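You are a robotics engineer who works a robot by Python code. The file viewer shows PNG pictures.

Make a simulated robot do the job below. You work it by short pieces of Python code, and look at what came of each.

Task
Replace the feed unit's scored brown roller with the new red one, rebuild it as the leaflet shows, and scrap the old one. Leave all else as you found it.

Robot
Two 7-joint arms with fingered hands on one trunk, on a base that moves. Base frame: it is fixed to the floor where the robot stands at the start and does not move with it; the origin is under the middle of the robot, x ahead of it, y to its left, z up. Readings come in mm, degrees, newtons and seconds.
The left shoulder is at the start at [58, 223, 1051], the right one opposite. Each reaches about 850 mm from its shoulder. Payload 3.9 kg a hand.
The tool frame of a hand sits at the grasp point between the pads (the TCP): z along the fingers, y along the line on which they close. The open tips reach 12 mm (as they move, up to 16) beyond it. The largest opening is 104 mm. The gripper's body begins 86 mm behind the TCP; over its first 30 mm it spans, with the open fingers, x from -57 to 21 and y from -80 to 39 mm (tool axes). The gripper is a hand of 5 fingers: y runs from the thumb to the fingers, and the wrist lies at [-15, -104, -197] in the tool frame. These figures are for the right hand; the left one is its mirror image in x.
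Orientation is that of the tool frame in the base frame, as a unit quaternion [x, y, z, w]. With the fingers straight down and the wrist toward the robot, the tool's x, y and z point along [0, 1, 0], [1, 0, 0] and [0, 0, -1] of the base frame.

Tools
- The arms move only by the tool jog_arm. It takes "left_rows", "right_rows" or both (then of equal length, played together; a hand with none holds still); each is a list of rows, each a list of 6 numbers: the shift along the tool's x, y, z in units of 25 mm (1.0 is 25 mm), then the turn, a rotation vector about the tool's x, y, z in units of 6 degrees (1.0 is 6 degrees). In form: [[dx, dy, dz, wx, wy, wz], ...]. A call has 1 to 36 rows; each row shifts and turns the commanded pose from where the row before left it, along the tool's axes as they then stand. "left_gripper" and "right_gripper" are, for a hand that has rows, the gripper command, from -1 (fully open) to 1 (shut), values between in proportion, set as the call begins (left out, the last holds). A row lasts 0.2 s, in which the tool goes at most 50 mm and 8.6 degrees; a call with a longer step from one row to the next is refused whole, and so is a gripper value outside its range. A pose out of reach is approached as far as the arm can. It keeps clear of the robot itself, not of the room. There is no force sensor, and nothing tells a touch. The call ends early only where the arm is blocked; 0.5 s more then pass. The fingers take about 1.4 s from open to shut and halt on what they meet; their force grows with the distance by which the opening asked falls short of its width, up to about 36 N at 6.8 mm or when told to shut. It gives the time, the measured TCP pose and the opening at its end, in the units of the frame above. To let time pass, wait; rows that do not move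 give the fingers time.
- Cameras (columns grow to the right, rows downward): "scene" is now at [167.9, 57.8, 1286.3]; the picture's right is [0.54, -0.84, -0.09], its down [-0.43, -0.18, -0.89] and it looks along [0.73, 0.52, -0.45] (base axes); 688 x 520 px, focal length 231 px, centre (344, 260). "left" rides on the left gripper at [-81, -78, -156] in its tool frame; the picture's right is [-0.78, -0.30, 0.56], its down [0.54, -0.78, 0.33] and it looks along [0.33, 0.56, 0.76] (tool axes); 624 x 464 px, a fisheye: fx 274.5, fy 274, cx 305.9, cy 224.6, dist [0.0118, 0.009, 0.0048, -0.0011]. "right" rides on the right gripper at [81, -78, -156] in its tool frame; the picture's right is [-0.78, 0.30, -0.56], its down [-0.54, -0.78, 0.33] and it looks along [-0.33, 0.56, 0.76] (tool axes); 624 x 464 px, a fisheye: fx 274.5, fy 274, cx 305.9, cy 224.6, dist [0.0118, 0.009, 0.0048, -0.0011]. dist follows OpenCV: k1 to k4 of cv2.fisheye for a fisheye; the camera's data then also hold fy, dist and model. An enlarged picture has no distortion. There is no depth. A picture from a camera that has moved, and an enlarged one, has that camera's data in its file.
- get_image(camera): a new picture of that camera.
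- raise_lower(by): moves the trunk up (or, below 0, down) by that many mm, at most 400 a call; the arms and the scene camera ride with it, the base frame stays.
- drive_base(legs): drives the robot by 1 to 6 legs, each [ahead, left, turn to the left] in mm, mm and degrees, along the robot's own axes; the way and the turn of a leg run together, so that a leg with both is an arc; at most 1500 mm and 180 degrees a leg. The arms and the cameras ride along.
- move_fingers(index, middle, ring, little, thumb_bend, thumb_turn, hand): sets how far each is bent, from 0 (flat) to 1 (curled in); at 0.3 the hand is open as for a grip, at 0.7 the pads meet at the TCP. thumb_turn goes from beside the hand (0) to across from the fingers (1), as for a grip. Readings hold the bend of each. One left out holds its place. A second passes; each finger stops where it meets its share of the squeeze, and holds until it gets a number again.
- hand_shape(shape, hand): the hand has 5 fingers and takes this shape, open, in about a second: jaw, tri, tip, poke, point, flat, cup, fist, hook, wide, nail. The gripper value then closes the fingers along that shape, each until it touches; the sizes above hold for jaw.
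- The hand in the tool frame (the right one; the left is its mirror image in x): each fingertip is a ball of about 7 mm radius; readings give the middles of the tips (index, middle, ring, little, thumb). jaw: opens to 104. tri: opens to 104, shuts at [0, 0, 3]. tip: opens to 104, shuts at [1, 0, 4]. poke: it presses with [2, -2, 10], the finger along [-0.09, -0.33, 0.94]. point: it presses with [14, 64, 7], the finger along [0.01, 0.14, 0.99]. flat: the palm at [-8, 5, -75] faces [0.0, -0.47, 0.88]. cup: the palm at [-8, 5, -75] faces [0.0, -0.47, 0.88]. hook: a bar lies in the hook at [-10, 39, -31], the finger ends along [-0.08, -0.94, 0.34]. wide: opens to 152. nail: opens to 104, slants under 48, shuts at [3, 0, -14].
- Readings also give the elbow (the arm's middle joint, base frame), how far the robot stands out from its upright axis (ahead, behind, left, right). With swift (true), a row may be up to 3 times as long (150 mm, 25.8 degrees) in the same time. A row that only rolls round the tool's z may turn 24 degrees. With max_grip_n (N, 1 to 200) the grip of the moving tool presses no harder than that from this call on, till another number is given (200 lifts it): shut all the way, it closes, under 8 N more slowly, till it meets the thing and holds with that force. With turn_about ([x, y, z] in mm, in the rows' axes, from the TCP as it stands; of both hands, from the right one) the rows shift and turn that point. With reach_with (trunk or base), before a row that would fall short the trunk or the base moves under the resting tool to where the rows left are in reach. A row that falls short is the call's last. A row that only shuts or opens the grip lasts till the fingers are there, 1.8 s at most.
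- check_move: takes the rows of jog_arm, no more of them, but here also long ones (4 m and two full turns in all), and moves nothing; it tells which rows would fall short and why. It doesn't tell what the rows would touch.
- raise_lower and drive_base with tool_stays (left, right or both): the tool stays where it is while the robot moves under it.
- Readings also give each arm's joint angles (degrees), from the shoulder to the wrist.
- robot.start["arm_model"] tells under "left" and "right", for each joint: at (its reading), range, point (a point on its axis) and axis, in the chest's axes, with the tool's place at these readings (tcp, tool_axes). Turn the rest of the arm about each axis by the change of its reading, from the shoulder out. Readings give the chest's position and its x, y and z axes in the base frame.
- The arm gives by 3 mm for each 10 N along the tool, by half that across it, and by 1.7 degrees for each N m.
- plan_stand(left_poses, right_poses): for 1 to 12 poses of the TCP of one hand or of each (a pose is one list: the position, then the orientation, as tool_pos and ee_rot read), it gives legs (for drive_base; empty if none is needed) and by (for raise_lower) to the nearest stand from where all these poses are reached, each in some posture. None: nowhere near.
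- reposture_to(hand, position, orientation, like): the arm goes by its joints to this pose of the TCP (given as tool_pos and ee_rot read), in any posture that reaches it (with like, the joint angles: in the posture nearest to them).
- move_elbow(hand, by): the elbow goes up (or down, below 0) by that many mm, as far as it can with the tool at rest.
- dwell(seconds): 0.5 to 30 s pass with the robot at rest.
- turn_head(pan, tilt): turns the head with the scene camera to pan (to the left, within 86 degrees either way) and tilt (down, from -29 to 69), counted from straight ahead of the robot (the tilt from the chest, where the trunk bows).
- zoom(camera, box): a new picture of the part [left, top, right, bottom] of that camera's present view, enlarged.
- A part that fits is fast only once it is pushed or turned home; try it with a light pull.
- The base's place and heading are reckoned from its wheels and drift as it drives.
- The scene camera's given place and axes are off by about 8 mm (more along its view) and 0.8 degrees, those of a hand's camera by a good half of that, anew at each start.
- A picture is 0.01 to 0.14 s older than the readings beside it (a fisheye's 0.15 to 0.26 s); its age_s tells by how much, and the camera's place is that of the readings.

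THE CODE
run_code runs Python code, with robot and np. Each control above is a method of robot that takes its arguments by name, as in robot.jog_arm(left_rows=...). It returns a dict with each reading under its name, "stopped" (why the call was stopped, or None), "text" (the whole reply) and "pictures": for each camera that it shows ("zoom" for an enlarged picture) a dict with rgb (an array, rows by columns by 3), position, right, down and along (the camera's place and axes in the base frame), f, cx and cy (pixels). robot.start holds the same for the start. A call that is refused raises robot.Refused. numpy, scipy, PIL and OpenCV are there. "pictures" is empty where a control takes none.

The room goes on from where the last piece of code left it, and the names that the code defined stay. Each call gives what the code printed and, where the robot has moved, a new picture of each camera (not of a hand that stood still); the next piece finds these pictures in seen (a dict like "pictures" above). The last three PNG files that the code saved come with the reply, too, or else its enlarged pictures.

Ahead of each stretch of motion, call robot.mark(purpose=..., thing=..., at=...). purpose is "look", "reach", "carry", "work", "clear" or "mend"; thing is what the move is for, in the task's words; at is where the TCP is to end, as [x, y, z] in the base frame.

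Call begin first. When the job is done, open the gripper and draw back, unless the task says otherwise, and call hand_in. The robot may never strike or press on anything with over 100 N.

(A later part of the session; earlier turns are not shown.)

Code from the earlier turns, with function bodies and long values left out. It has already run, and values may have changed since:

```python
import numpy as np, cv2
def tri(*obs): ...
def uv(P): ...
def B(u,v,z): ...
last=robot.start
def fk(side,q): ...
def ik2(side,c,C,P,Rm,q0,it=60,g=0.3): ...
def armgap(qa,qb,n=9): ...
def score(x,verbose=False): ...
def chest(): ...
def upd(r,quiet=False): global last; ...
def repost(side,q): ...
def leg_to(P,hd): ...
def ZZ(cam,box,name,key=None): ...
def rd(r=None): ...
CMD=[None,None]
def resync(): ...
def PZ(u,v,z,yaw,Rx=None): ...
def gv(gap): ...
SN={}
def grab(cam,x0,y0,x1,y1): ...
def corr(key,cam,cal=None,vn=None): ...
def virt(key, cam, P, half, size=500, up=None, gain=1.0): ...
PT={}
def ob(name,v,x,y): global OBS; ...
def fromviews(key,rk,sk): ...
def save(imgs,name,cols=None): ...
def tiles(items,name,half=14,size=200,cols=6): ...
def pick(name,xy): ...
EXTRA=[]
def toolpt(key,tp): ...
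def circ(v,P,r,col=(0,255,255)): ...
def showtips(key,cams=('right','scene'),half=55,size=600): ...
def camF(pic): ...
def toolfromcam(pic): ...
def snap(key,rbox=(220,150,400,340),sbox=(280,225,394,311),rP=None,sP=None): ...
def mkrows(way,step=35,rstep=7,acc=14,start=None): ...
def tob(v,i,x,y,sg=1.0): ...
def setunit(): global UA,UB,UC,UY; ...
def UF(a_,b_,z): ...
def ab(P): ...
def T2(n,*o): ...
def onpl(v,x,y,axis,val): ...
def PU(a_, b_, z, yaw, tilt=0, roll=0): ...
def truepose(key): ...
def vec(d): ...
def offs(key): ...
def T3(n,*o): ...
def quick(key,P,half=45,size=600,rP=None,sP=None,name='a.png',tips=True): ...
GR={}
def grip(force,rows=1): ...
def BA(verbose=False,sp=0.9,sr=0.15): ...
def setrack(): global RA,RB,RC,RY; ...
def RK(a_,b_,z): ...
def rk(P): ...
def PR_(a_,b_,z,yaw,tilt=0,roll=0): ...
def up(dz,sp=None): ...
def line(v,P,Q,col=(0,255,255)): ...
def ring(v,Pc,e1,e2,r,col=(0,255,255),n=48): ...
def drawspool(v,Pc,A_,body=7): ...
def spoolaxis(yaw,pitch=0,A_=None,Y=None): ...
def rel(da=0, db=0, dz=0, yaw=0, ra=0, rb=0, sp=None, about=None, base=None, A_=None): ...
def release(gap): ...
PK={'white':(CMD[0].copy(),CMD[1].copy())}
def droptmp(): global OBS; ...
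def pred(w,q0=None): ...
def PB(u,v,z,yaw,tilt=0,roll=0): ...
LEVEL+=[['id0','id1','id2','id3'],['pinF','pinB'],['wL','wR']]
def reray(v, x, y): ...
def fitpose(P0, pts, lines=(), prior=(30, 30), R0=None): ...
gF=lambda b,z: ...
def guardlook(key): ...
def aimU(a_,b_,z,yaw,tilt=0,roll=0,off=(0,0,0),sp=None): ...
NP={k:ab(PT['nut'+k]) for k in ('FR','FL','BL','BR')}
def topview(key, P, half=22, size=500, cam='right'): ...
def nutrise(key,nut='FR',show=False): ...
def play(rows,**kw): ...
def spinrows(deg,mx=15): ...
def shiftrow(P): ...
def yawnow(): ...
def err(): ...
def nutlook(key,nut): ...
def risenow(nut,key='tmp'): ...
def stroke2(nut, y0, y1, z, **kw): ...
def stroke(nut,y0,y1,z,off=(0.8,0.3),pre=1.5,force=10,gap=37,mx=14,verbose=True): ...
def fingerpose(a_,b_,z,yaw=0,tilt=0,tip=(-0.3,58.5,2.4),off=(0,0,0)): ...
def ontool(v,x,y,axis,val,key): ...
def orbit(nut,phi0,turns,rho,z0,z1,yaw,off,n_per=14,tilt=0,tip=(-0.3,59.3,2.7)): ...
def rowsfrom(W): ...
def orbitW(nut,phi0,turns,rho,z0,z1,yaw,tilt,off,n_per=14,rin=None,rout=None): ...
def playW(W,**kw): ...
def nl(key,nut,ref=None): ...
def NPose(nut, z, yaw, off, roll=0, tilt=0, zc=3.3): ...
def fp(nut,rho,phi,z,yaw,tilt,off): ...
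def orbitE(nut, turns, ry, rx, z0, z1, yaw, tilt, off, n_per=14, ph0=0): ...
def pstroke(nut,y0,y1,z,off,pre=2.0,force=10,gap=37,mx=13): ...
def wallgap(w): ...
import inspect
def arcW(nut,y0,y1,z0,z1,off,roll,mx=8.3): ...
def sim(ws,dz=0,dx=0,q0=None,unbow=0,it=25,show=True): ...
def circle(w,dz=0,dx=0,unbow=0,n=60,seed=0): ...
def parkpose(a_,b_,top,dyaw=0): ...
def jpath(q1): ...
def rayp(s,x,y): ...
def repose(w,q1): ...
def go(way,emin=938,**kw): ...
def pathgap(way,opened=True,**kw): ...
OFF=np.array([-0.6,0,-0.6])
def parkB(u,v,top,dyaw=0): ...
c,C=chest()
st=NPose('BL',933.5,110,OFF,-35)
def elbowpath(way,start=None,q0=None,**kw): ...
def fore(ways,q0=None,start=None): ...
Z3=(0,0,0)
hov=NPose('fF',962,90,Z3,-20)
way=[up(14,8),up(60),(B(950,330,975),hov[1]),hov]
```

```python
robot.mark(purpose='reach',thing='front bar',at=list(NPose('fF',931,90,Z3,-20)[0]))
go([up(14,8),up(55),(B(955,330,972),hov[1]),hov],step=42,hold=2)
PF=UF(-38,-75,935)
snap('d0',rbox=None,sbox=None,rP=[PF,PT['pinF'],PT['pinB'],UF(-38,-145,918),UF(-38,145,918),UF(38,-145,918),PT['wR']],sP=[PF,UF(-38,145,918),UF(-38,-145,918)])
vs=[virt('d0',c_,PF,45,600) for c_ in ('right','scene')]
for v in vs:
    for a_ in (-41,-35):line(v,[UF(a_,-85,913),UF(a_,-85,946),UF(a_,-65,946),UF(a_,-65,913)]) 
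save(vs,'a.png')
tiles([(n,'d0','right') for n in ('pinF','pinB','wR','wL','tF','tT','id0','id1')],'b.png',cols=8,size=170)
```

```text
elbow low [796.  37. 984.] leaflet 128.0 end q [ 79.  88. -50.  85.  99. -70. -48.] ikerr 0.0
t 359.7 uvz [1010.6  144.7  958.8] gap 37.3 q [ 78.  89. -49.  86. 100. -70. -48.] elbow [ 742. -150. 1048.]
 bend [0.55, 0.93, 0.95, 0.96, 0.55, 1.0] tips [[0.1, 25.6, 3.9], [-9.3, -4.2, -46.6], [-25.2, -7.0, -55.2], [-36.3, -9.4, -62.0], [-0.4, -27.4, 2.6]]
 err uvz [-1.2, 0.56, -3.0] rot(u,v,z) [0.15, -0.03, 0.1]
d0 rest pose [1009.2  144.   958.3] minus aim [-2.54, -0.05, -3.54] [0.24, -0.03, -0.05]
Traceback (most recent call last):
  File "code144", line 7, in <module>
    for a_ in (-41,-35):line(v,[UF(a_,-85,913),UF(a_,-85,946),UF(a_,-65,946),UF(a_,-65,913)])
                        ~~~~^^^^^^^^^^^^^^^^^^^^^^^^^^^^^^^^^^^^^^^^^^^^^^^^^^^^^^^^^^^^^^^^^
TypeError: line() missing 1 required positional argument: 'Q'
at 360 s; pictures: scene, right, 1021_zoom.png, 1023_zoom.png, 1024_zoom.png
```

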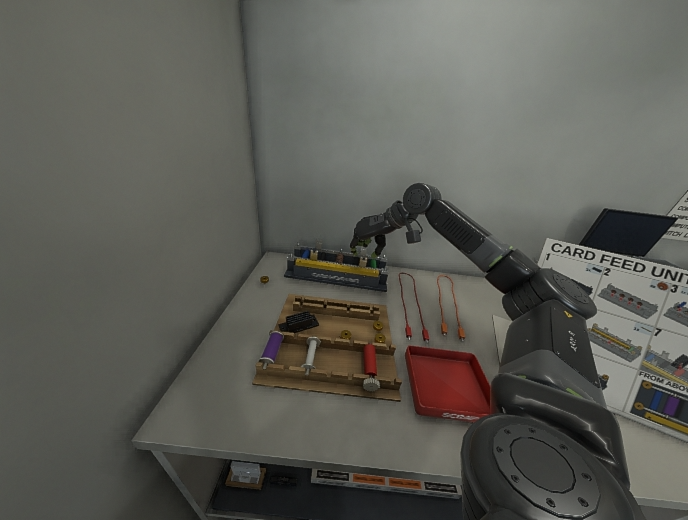

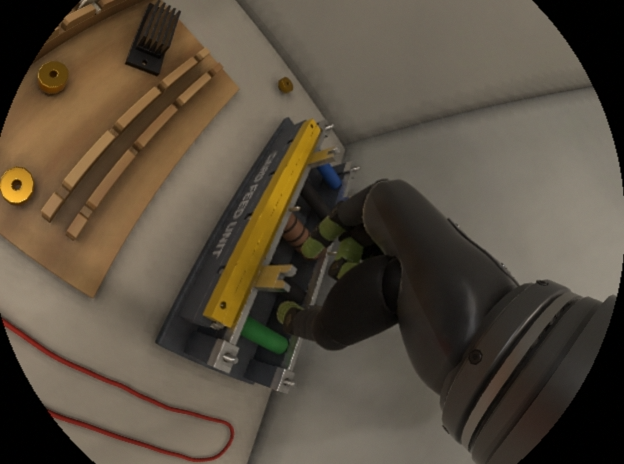

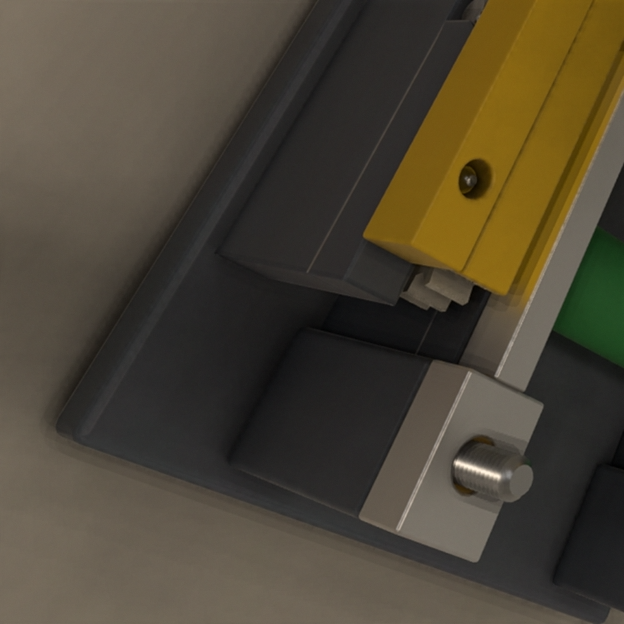

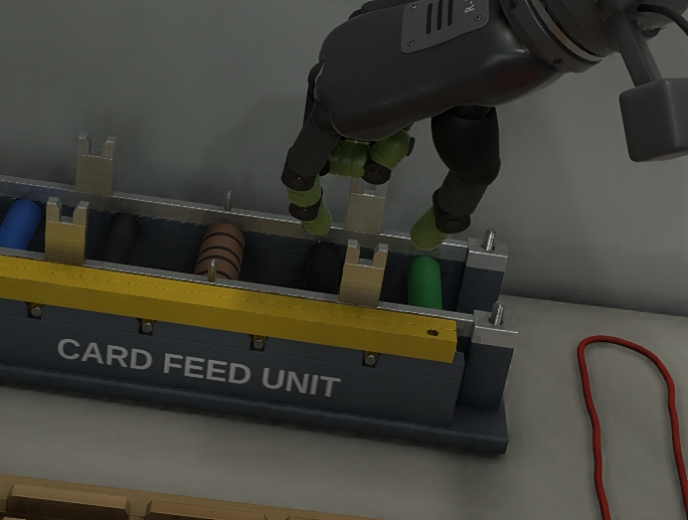

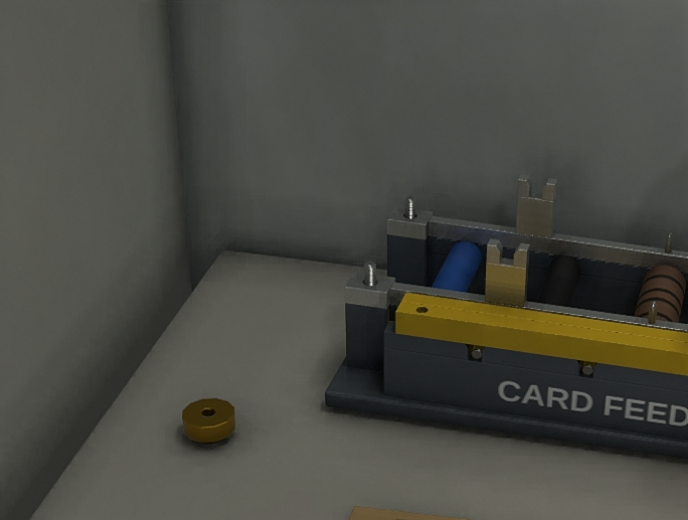

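```python
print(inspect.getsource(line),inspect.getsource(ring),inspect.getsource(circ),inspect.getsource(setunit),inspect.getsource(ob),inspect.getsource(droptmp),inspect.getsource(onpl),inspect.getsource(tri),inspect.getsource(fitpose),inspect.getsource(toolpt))
for n in ('FR','FL','BR','BL'):PT['s'+n]=UF(*NP[n][:2],924)
def poly(v,Ps,**kw):
    for i in range(len(Ps)-1):line(v,Ps[i],Ps[i+1],**kw)
vs=[virt('d0',c_,PF,45,600) for c_ in ('right','scene')]
for v in vs:
    for a_ in (-41,):poly(v,[UF(a_,-85,913),UF(a_,-85,946),UF(a_,-65,946),UF(a_,-65,913)]) 
save(vs,'a.png')
tiles([(n,'d0','right') for n in ('pinF','pinB','wR','sFR','sFL','sBR','sBL')]+[(n,'d0','scene') for n in ('pinF','pinB','wR','sFR','sFL','sBR','sBL')],'b.png',cols=7,size=200,half=10)
```

```text
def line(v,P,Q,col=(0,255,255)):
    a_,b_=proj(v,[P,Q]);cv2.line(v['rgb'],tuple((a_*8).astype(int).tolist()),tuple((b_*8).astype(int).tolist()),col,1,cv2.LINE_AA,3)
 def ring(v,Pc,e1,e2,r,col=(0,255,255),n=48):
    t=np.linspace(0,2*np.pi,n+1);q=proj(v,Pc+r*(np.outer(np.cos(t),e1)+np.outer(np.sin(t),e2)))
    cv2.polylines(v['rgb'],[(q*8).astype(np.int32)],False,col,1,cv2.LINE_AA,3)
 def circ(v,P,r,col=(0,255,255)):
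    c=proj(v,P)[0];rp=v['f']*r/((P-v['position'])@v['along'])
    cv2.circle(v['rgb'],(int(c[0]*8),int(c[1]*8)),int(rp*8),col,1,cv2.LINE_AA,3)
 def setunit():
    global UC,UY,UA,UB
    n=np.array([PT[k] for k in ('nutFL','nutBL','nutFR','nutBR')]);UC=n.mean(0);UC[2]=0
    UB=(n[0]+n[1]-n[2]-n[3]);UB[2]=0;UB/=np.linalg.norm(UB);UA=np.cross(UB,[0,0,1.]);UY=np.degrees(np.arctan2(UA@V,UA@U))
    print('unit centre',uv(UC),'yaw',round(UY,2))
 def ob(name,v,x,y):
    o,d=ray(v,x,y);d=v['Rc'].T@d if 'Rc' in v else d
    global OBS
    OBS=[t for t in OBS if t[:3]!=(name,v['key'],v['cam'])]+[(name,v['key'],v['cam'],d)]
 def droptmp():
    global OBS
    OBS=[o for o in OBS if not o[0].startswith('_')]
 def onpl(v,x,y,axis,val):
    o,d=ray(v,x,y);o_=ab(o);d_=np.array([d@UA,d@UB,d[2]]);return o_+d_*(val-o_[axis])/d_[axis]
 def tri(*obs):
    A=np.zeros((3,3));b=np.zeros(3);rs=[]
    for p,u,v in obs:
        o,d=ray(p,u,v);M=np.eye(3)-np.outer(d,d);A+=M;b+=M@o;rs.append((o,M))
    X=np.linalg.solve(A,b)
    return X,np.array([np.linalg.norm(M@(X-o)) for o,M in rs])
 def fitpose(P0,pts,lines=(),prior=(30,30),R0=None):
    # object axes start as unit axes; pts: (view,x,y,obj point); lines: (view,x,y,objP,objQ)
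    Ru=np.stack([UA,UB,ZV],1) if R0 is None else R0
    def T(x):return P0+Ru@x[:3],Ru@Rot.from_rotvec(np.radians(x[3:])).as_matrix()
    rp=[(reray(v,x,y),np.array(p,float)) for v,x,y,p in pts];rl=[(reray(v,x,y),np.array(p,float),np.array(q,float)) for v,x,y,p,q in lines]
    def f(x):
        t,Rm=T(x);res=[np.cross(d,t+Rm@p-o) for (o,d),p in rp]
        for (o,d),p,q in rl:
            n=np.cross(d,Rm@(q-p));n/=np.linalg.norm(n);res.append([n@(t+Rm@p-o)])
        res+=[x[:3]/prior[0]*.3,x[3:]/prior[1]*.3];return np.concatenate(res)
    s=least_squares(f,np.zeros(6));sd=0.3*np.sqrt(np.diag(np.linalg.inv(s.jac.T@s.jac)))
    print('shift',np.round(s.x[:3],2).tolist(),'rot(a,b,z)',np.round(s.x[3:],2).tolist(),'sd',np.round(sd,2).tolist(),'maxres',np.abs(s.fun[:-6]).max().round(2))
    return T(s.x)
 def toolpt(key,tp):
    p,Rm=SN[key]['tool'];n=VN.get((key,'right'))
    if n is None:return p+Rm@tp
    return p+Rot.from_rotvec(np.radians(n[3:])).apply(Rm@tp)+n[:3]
at 360 s; pictures: a.png, b.png
```

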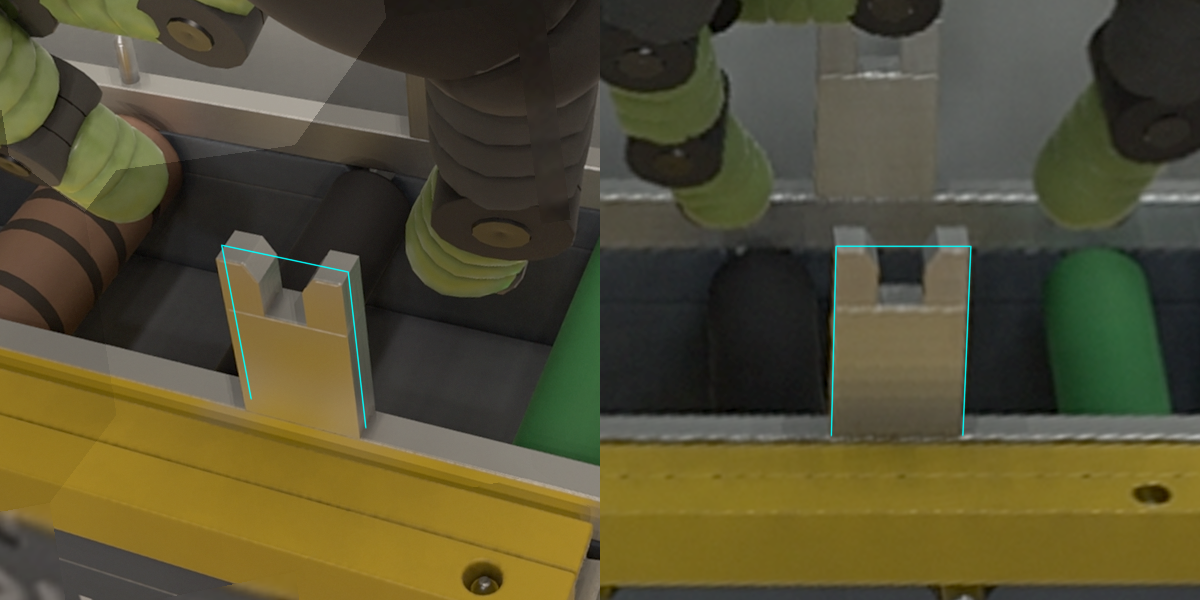

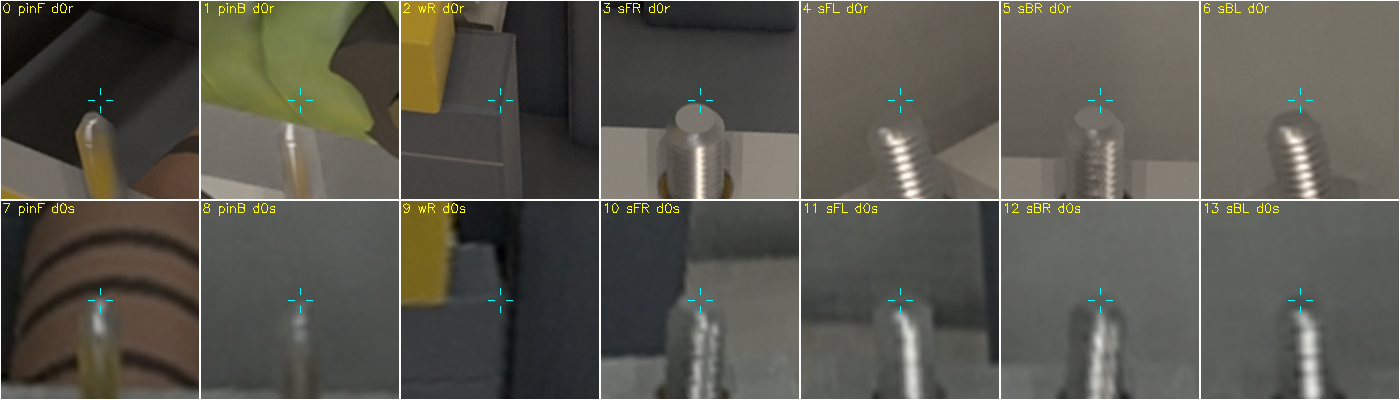

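```python
pick('b.png',[(93,118),(292,121),(503,113),(697,118),(893,121),(1094,119),(1290,120),(100,302),(300,305),(699,305),(902,308),(1099,308),(1301,308)])
LEVEL.append(['sFR','sFL','sBR','sBL'])
def studtie(P):return np.concatenate([(P['s'+n][:2]-P['nut'+n][:2])/0.25 for n in ('FR','FL','BR','BL')])
EXTRA.append(studtie)
BA();d,_=offs('d0');print([ab(PT['s'+n]) for n in ('FR','FL','BR','BL')],[ab(PT['nut'+n]) for n in ('FR','FL','BR','BL')])
print(ab(toolpt('d0',SN['d0']['tips'][0])),ab(toolpt('d0',SN['d0']['tips'][4])))
vs=[virt('d0',c_,PF,45,600) for c_ in ('right','scene')]
for v in vs:
    poly(v,[UF(-41,-85,913),UF(-41,-85,946),UF(-41,-65,946),UF(-41,-65,913)])
    for k in (0,4):circ(v,toolpt('d0',SN['d0']['tips'][k]),7.3)
save(vs,'a.png')
```

```text
cost 97.8 right [2.05, 2.28, -3.45, 0.33, -0.26, 0.02] scene [-3.22, -0.87, -6.68, 0.04, -0.42, 0.74] worst [('wL', 'm1', 'r', 0.97), ('tF', 'm1', 'r', 0.58), ('rBR', 'p2', 'r', 0.52)]
unit centre [1054.4  217.1    0. ] yaw -2.73
d0 true [-40.8 -75.2 959.6] true-aim [-1.73, -0.27, -2.24] rot [0.24, -0.05, -0.21]
[array([ -38. , -144.5,  923.5]), array([-37.8, 144.5, 923.5]), array([  37.9, -144.5,  923.5]), array([ 37.9, 144.6, 923.5])] [array([ -37.9, -144.6,  926.5]), array([-37.9, 144.6, 926.5]), array([  37.9, -144.6,  926.6]), array([ 37.9, 144.6, 926.6])]
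[-39.5 -49.6 956. ] [ -39.6 -102.6  957.1]
at 360 s; pictures: a.png
```

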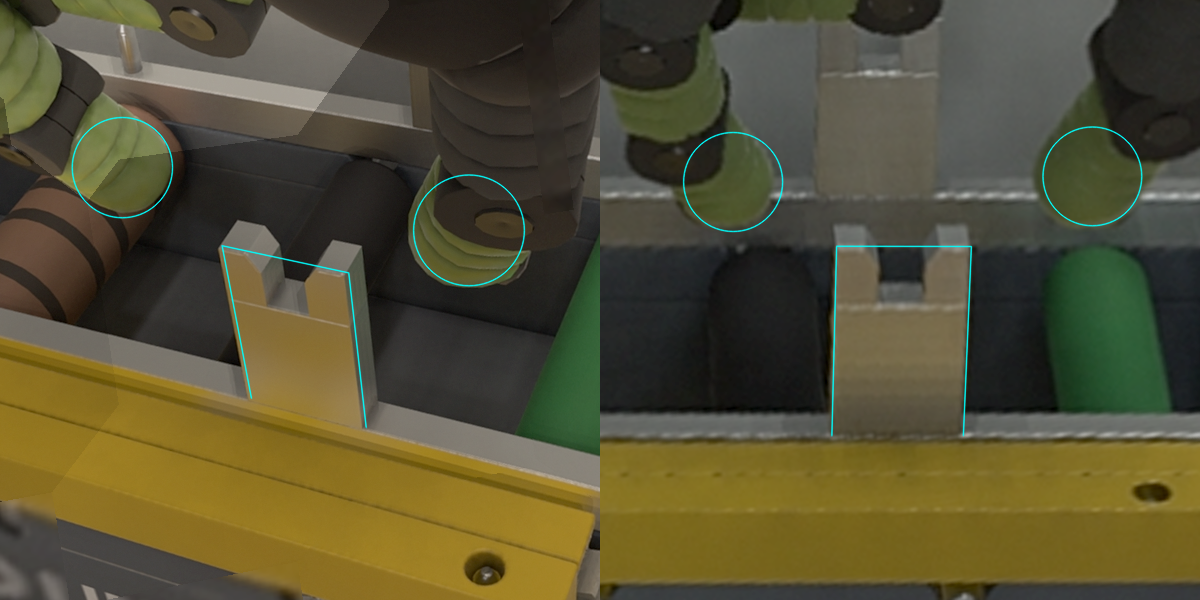

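```python
OFF=np.array([-1.5,0.1,-2.2])
wg=NPose('fF',931.3,90,OFF,-20)
go([NPose('fF',950,90,OFF,-20)+(10,),wg+(10,)],gap=32)
grip(25);print(err());GR['barF']=(CMD[0].copy(),CMD[1].copy())
robot.mark(purpose='carry',thing='front bar',at=list(NPose('fF',879.5,90,OFF+[79,0,0],-20)[0]))
go([up(7,3)],hold=2)
def barlook(key,a_,dz=0,size=330,half=26):
    E=[UF(a_,144.6,915+dz),UF(a_,-75,930+dz),UF(a_,-144.6,915+dz)]
    snap(key,rbox=None,sbox=None,rP=E+[PT['sFL'],PT['sFR'],PT['sBR'],PT['wR']],sP=E)
    vs=[virt(key,c_,P,half,size,gain=1.15) for c_ in ('right','scene') for P in E];save(vs,'a.png',3);return vs
vs=barlook('d1',-38,5,420)
```

```text
elbow low [ 742. -151. 1049.] leaflet 135.0 end q [ 75.  90. -51.  87. 101. -64. -49.] ikerr 0.0
t 360.9 uvz [1011.6  144.2  930.4] gap 31.2 q [ 75.  90. -52.  87. 102. -64. -49.] elbow [ 734. -157. 1051.]
 bend [0.57, 0.93, 0.95, 0.96, 0.59, 1.0] tips [[-0.4, 23.6, 4.6], [-9.3, -4.2, -46.6], [-25.2, -7.0, -55.2], [-37.1, -7.8, -62.6], [0.2, -23.7, 2.8]]
 err uvz [-1.64, 0.39, -2.9] rot(u,v,z) [0.04, -0.01, 0.09]
t 362.4 uvz [1011.6  144.1  930.5] gap 13.8 q [ 75.  90. -52.  87. 102. -64. -49.] elbow [ 734. -157. 1051.]
 bend [0.64, 0.97, 0.99, 1.0, 0.65, 1.0] tips [[0.6, 14.2, 4.0], [-7.6, -4.2, -54.7], [-25.6, -6.8, -61.2], [-36.1, -7.4, -67.0], [0.2, -14.0, 2.6]]
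[-1.6  0.2 -2.8]
elbow low [ 739. -155. 1050.] leaflet 136.0 end q [ 76.  89. -50.  87. 100. -66. -49.] ikerr 0.0
t 363.6 uvz [1011.4  143.2  937.3] gap 13.7 q [ 75.  90. -51.  87. 102. -65. -49.] elbow [ 736. -152. 1052.]
 bend [0.64, 1.0, 1.0, 1.0, 0.65, 1.0] tips [[0.6, 14.2, 4.0], [-7.9, -3.4, -57.6], [-25.4, -4.1, -66.2], [-37.3, -5.0, -70.8], [0.2, -14.0, 2.6]]
 err uvz [-1.84, -0.61, -3.0] rot(u,v,z) [0.04, -0.01, 0.09]
d1 rest pose [1011.1  143.6  936.9] minus aim [-2.1, -0.27, -3.41] [0.16, 0.05, -0.1]
at 364 s; pictures: scene, right, a.png
```

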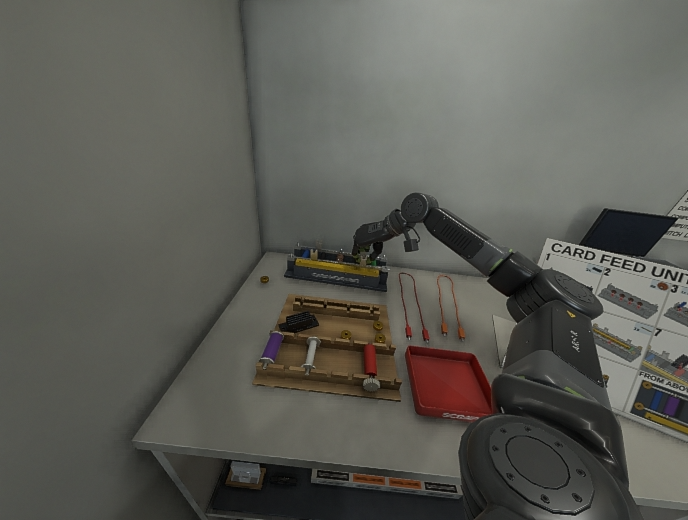

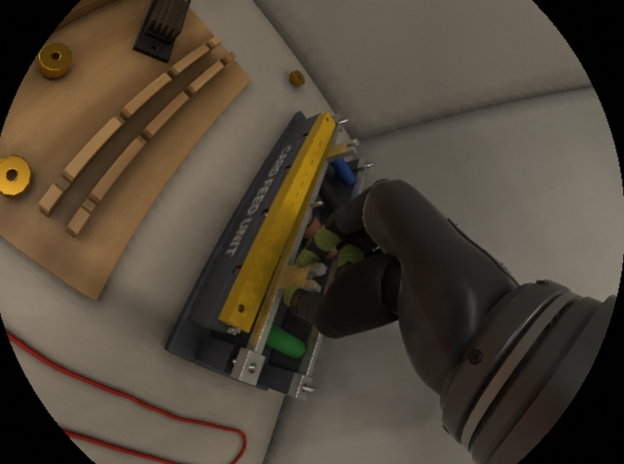

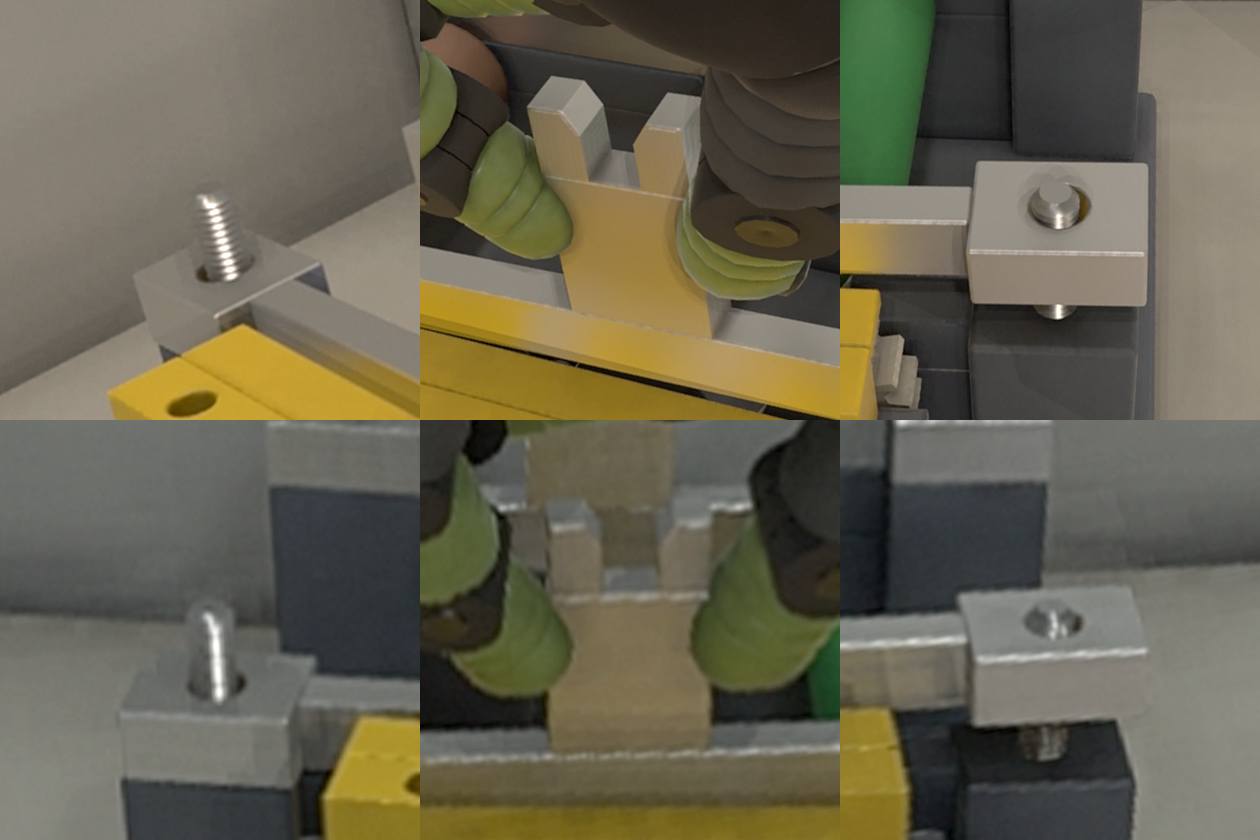

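```python
def pinch():return CMD[0]+CMD[1]@np.array([0,0,3.3])
go([rel(dz=5,ra=4,about=pinch(),sp=2)],hold=2,rstep=1.5)
vs=barlook('d2',-38,8,420)
```

```text
elbow low [ 739. -155. 1050.] leaflet 136.0 end q [ 75.  92. -51.  87. 106. -62. -51.] ikerr 0.0
Traceback (most recent call last):
  File "code148", line 2, in <module>
    go([rel(dz=5,ra=4,about=pinch(),sp=2)],hold=2,rstep=1.5)
    ~~^^^^^^^^^^^^^^^^^^^^^^^^^^^^^^^^^^^^^^^^^^^^^^^^^^^^^^
  File "code130", line 13, in go
    return _go0(way,**kw)
  File "code31", line 32, in go
    t=robot.check_move(right_rows=rows)['text']
      ~~~~~~~~~~~~~~~~^^^^^^^^^^^^^^^^^
Refused: the rows must be a list of 1 to 36 entries
at 364 s; pictures: none, as the robot has not moved
```

```python
go([rel(dz=5,ra=4,about=pinch())],hold=2,rstep=1.5,step=2)
vs=barlook('d2',-38,8,420)
```

```text
elbow low [ 737. -158. 1051.] leaflet 137.0 end q [ 75.  92. -51.  87. 106. -62. -51.] ikerr 0.0
t 364.8 uvz [1012.4  143.5  942.9] gap 13.8 q [ 74.  92. -52.  87. 106. -61. -51.] elbow [ 733. -163. 1058.]
 bend [0.64, 1.0, 1.0, 1.0, 0.65, 1.0] tips [[0.6, 14.2, 4.0], [-7.9, -3.4, -57.6], [-25.4, -4.1, -66.2], [-37.3, -5.0, -70.8], [0.2, -14.0, 2.6]]
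 err uvz [-0.86, -0.15, -2.39] rot(u,v,z) [0.19, -0.02, 0.0]
d2 rest pose [1011.9  143.2  942.5] minus aim [-1.33, -0.4, -2.82] [0.25, 0.05, -0.05]
at 365 s; pictures: scene, right, a.png
```

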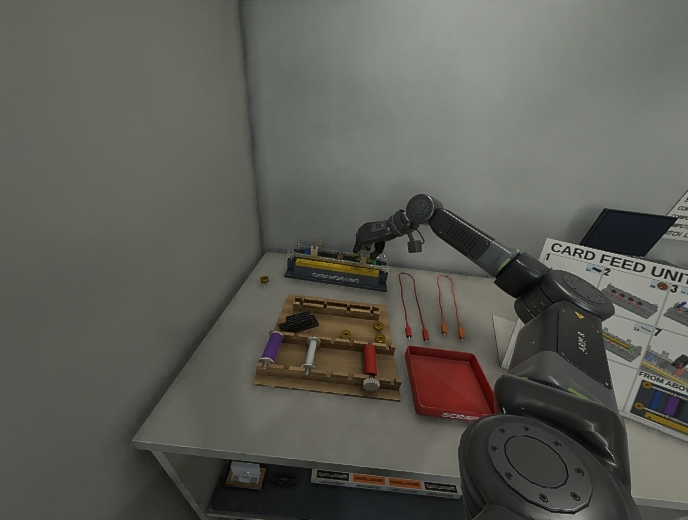

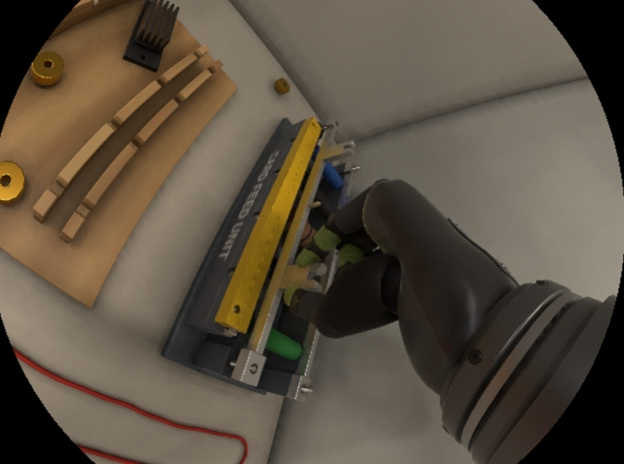

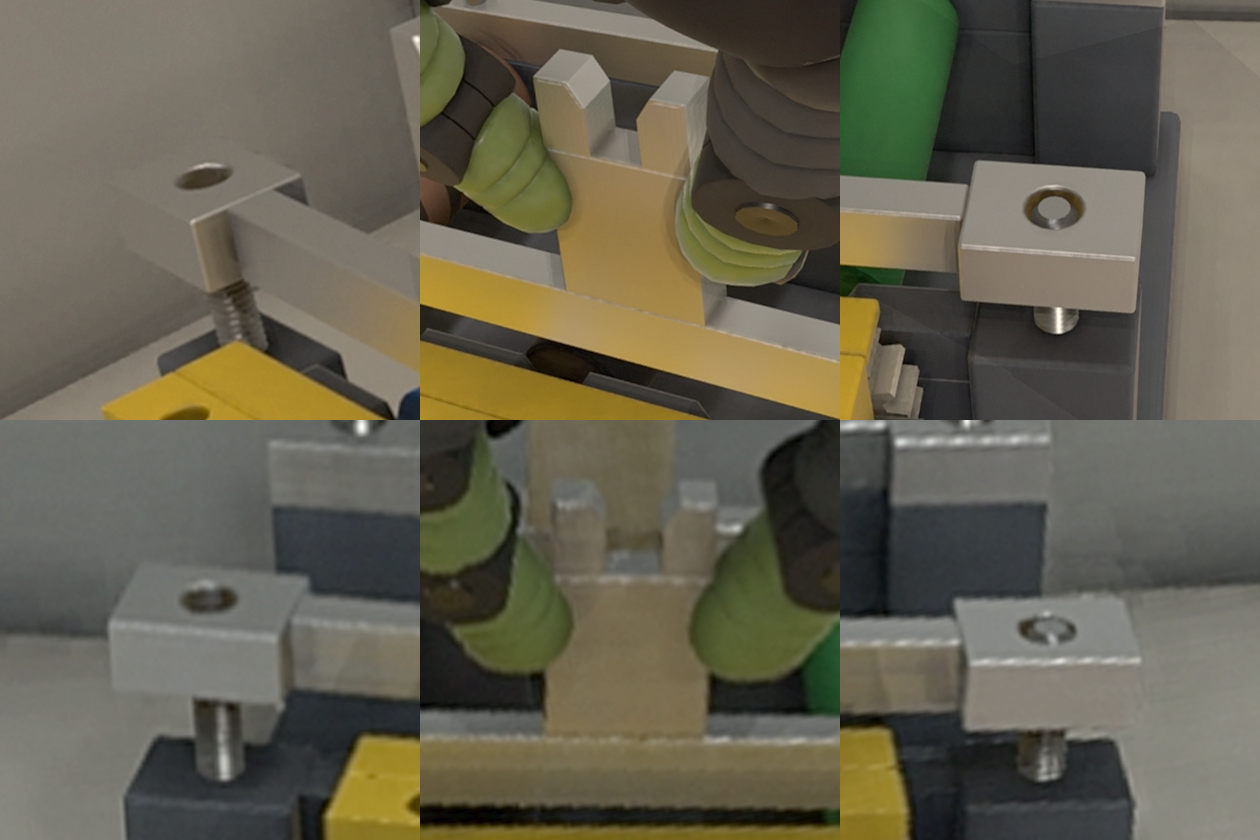

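```python
g0=GR['barF'];piv0=g0[0]+g0[1]@np.array([0,0,3.3])
def barpose(g0,da=0,db=0,dz=0,ra=3,yaw=0,rb=0,sp=None):
    return rel(da=da,db=db,dz=dz,ra=ra,yaw=yaw,rb=rb,about=g0[0]+g0[1]@np.array([0,0,3.3]),base=g0,sp=sp)
go([barpose(g0,0,0,26,3.1,sp=6),barpose(g0,0,0,36,3.1,sp=12),barpose(g0,-20,0,42,3.1),barpose(g0,-66,0,36,3.1),barpose(g0,-79,0,15,3.1),barpose(g0,-79,0,-42,3.1,sp=16)],step=22,hold=2)
vs=barlook('d3',-117,-42,420)
```

```text
elbow low [ 738. -156. 1052.] leaflet 137.0 end q [ 72. 103. -62. 109. 104. -45. -41.] ikerr 0.0
t 367.7 uvz [931.3 147.5 889. ] gap 13.0 q [ 75. 103. -66. 109. 104. -45. -41.] elbow [ 689. -203. 1081.]
 bend [0.64, 1.0, 1.0, 1.0, 0.65, 1.0] tips [[0.3, 14.7, 4.1], [-7.9, -3.4, -57.6], [-25.4, -4.1, -66.2], [-37.3, -5.0, -70.8], [0.6, -13.8, 3.2]]
 err uvz [-2.98, 0.09, -2.3] rot(u,v,z) [0.44, 0.42, 0.24]
d3 rest pose [930.  147.6 888.2] minus aim [-4.33, 0.17, -3.14] [0.41, 0.47, 0.01]
at 368 s; pictures: scene, right, a.png
```

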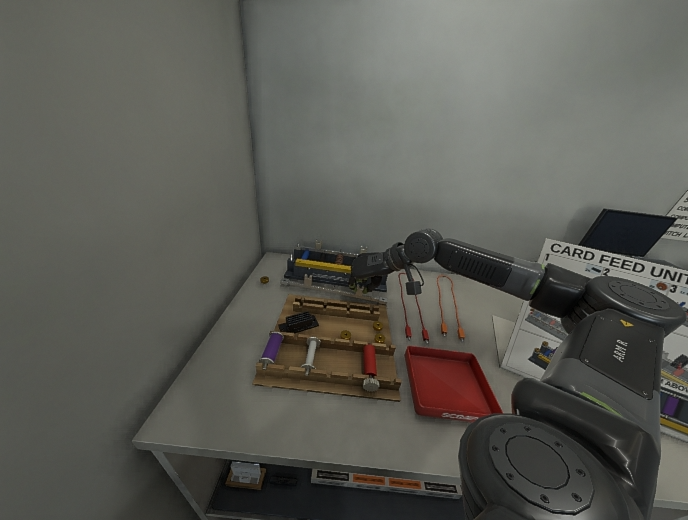

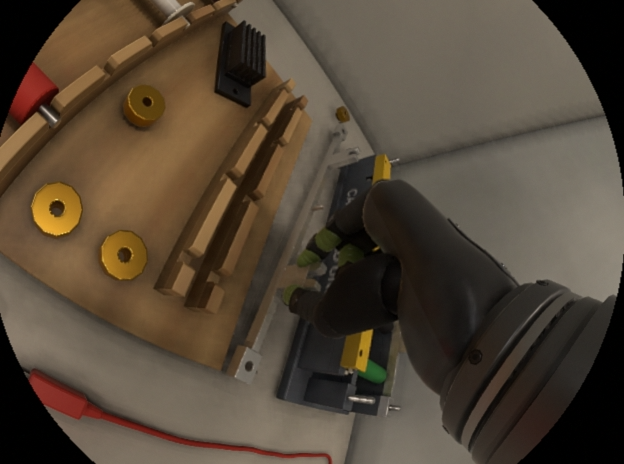

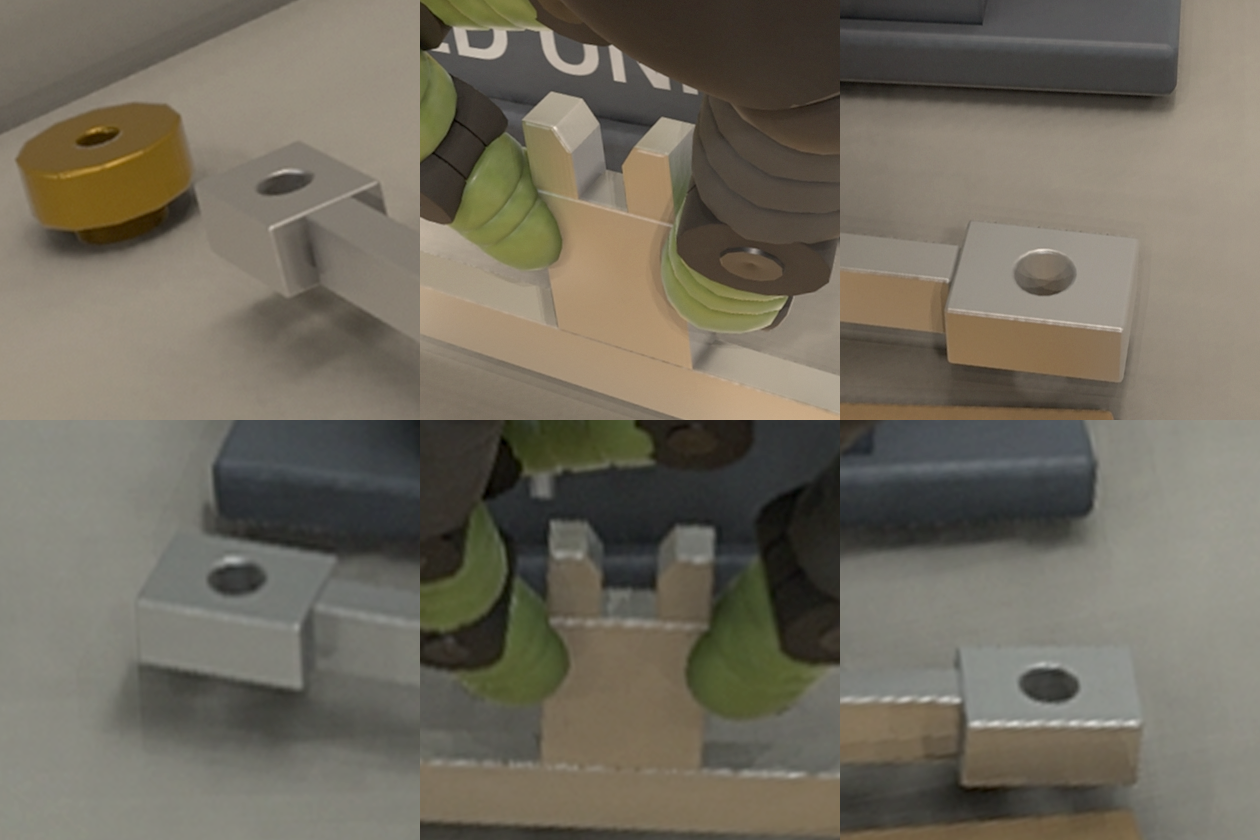

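```python
def holes(vs,pts,size=420):
    out=[]
    for i,(p,q) in zip((0,2),pts):
        X,e=tri((vs[i],p[0]%size,p[1]%size),(vs[i+3],q[0]%size,q[1]%size));out.append(ab(X));print('LR'[i//2],ab(X),e.round(2))
    d=out[0]-out[1];print('len',np.linalg.norm(d).round(1),'yaw',np.degrees(-d[0]/d[1]).round(2),'ra',np.degrees(d[2]/d[1]).round(2));return out
holes(vs,[((285,182),(237,577)),((1044,272),(1049,683))])
for i,p in ((0,(285,182)),(2,(204,272)),(3,(237,157)),(5,(209,263))):print([onpl(vs[i],*p,2,z).round(1).tolist() for z in (866,870,874)])
```

```text
L [-105.9  144.3  872.7] [0.4 0.4]
R [-123.  -144.1  868.8] [0.5 0.5]
len 288.9 yaw -3.38 ra 0.77
[[-99.3, 158.7, 866.0], [-103.7, 149.6, 870.0], [-108.0, 140.5, 874.0]]
[[-121.0, -144.1, 866.0], [-124.7, -144.5, 870.0], [-128.5, -144.9, 874.0]]
[[-96.5, 147.5, 866.0], [-101.8, 145.7, 870.0], [-107.0, 143.9, 874.0]]
[[-118.7, -144.6, 866.0], [-123.7, -143.6, 870.0], [-128.7, -142.5, 874.0]]
at 368 s; pictures: none, as the robot has not moved
```

```python
go([barpose(g0,-77.5,0,-44,2.8,3.0),barpose(g0,-77,0,-52,2.2,4.0,sp=3)],step=5,rstep=1.5,hold=1);print(err())
PK['barF']=(CMD[0].copy(),CMD[1].copy())
robot.mark(purpose='clear',thing='front bar',at=list(up(45)[0]))
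release(34)
vs=barlook('d4',-117,-55,420)
```

```text
elbow low [ 696. -202. 1073.] leaflet 165.0 end q [ 75. 101. -66. 106. 106. -47. -47.] ikerr 0.0
t 369.2 uvz [935.  148.4 879.6] gap 13.1 q [ 75. 102. -67. 106. 108. -46. -49.] elbow [ 693. -199. 1079.]
 bend [0.64, 1.0, 1.0, 1.0, 0.65, 1.0] tips [[0.3, 14.7, 4.1], [-7.9, -3.4, -57.6], [-25.4, -4.1, -66.2], [-37.3, -5.0, -70.8], [-1.3, -14.3, 3.1]]
 err uvz [-1.28, 1.07, -1.7] rot(u,v,z) [0.09, 0.06, 0.17]
[-1.3  1.  -1.7]
t 371.0 uvz [935.  148.1 879.1] gap 33.1 q [ 75. 102. -67. 106. 108. -46. -49.] elbow [ 693. -201. 1078.]
 bend [0.56, 0.93, 0.95, 0.97, 0.57, 1.0] tips [[0.4, 24.4, 3.8], [-8.2, -4.2, -47.5], [-25.6, -6.2, -55.8], [-35.6, -8.2, -62.4], [0.3, -24.7, 3.1]]
d4 rest pose [933.1 147.3 877.8] minus aim [-3.24, -0.03, -3.5] [0.3, 0.32, -0.1]
at 371 s; pictures: scene, right, a.png
```

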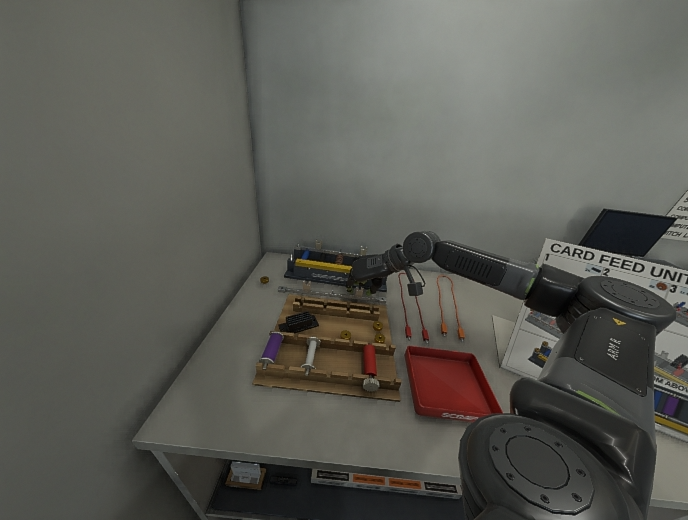

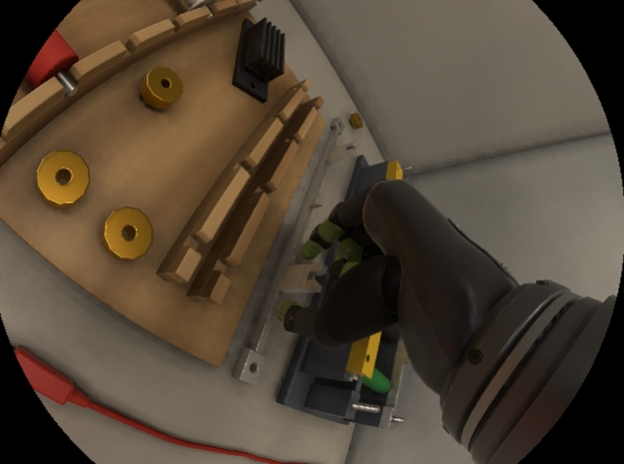

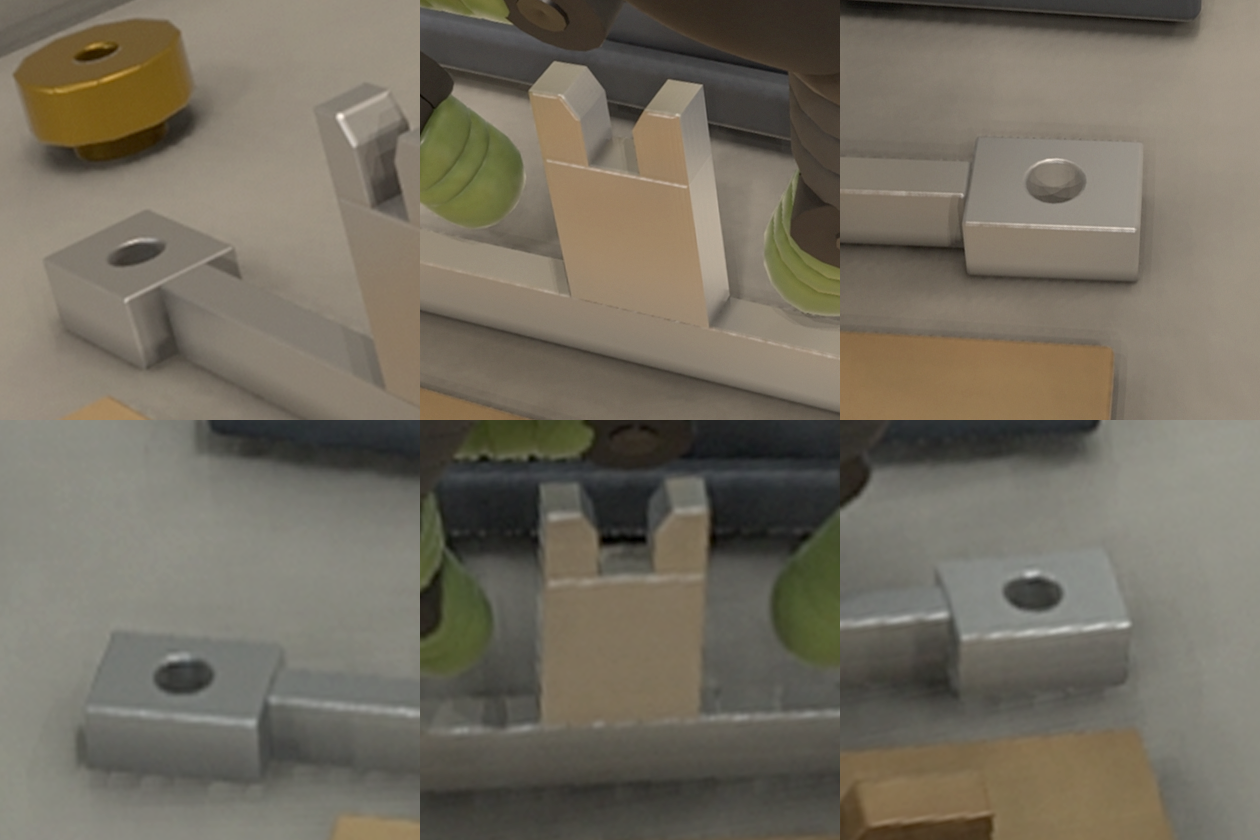

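```python
HF=holes(vs,[((136,252),(184,675)),((1055,181),(1033,593))])
OFF=np.array([-1.5,0.1,-2.2])
hov=NPose('fB',959,90,OFF,-25);print(wallgap(hov))
robot.mark(purpose='reach',thing='back bar',at=list(NPose('fB',931,90,OFF,-25)[0]))
go([up(26,12),NPose('fF',950,92,OFF+[62,0,0],-22),NPose('fB',972,90,OFF+[30,0,0],-25),hov+(14,)],hold=2)
PF=UF(38,-75,935)
snap('e0',rbox=None,sbox=None,rP=[PF,PT['pinB'],PT['sFR'],PT['sBR'],PT['sFL'],PT['sBL']],sP=[PF])
vs=[virt('e0',c_,PF,45,600) for c_ in ('right','scene')]
for v in vs:poly(v,[UF(35,-85,912.6),UF(35,-85,945.6),UF(35,-65,945.6),UF(35,-65,912.6)]) 
save(vs,'a.png')
tiles([(n,'e0','right') for n in ('pinB','wR','sFR','sFL','sBR','sBL')],'b.png',cols=7,size=200,half=10)
```

```text
L [-127.3  145.   859.6] [0.9 0.9]
R [-110.4 -144.   859.6] [0.9 0.9]
len 289.5 yaw 3.35 ra -0.0
19.2
elbow low [ 771. -104. 1037.] leaflet 123.0 end q [ 84.  78. -50.  67.  93. -72. -61.] ikerr 0.0
t 373.9 uvz [1087.8  139.6  958.7] gap 33.0 q [ 82.  79. -48.  67.  94. -71. -61.] elbow [ 771. -104. 1040.]
 bend [0.56, 0.93, 0.95, 0.96, 0.57, 1.0] tips [[0.4, 24.4, 3.8], [-8.2, -4.2, -47.5], [-24.4, -6.6, -54.5], [-35.4, -8.8, -62.3], [0.3, -24.7, 3.1]]
 err uvz [-1.06, -0.68, -2.19] rot(u,v,z) [0.54, 0.28, 0.11]
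e0 rest pose [1087.5  140.7  959.6] minus aim [-1.43, 0.44, -1.26] [0.61, 0.21, 0.04]
at 374 s; pictures: scene, right, a.png, b.png
```

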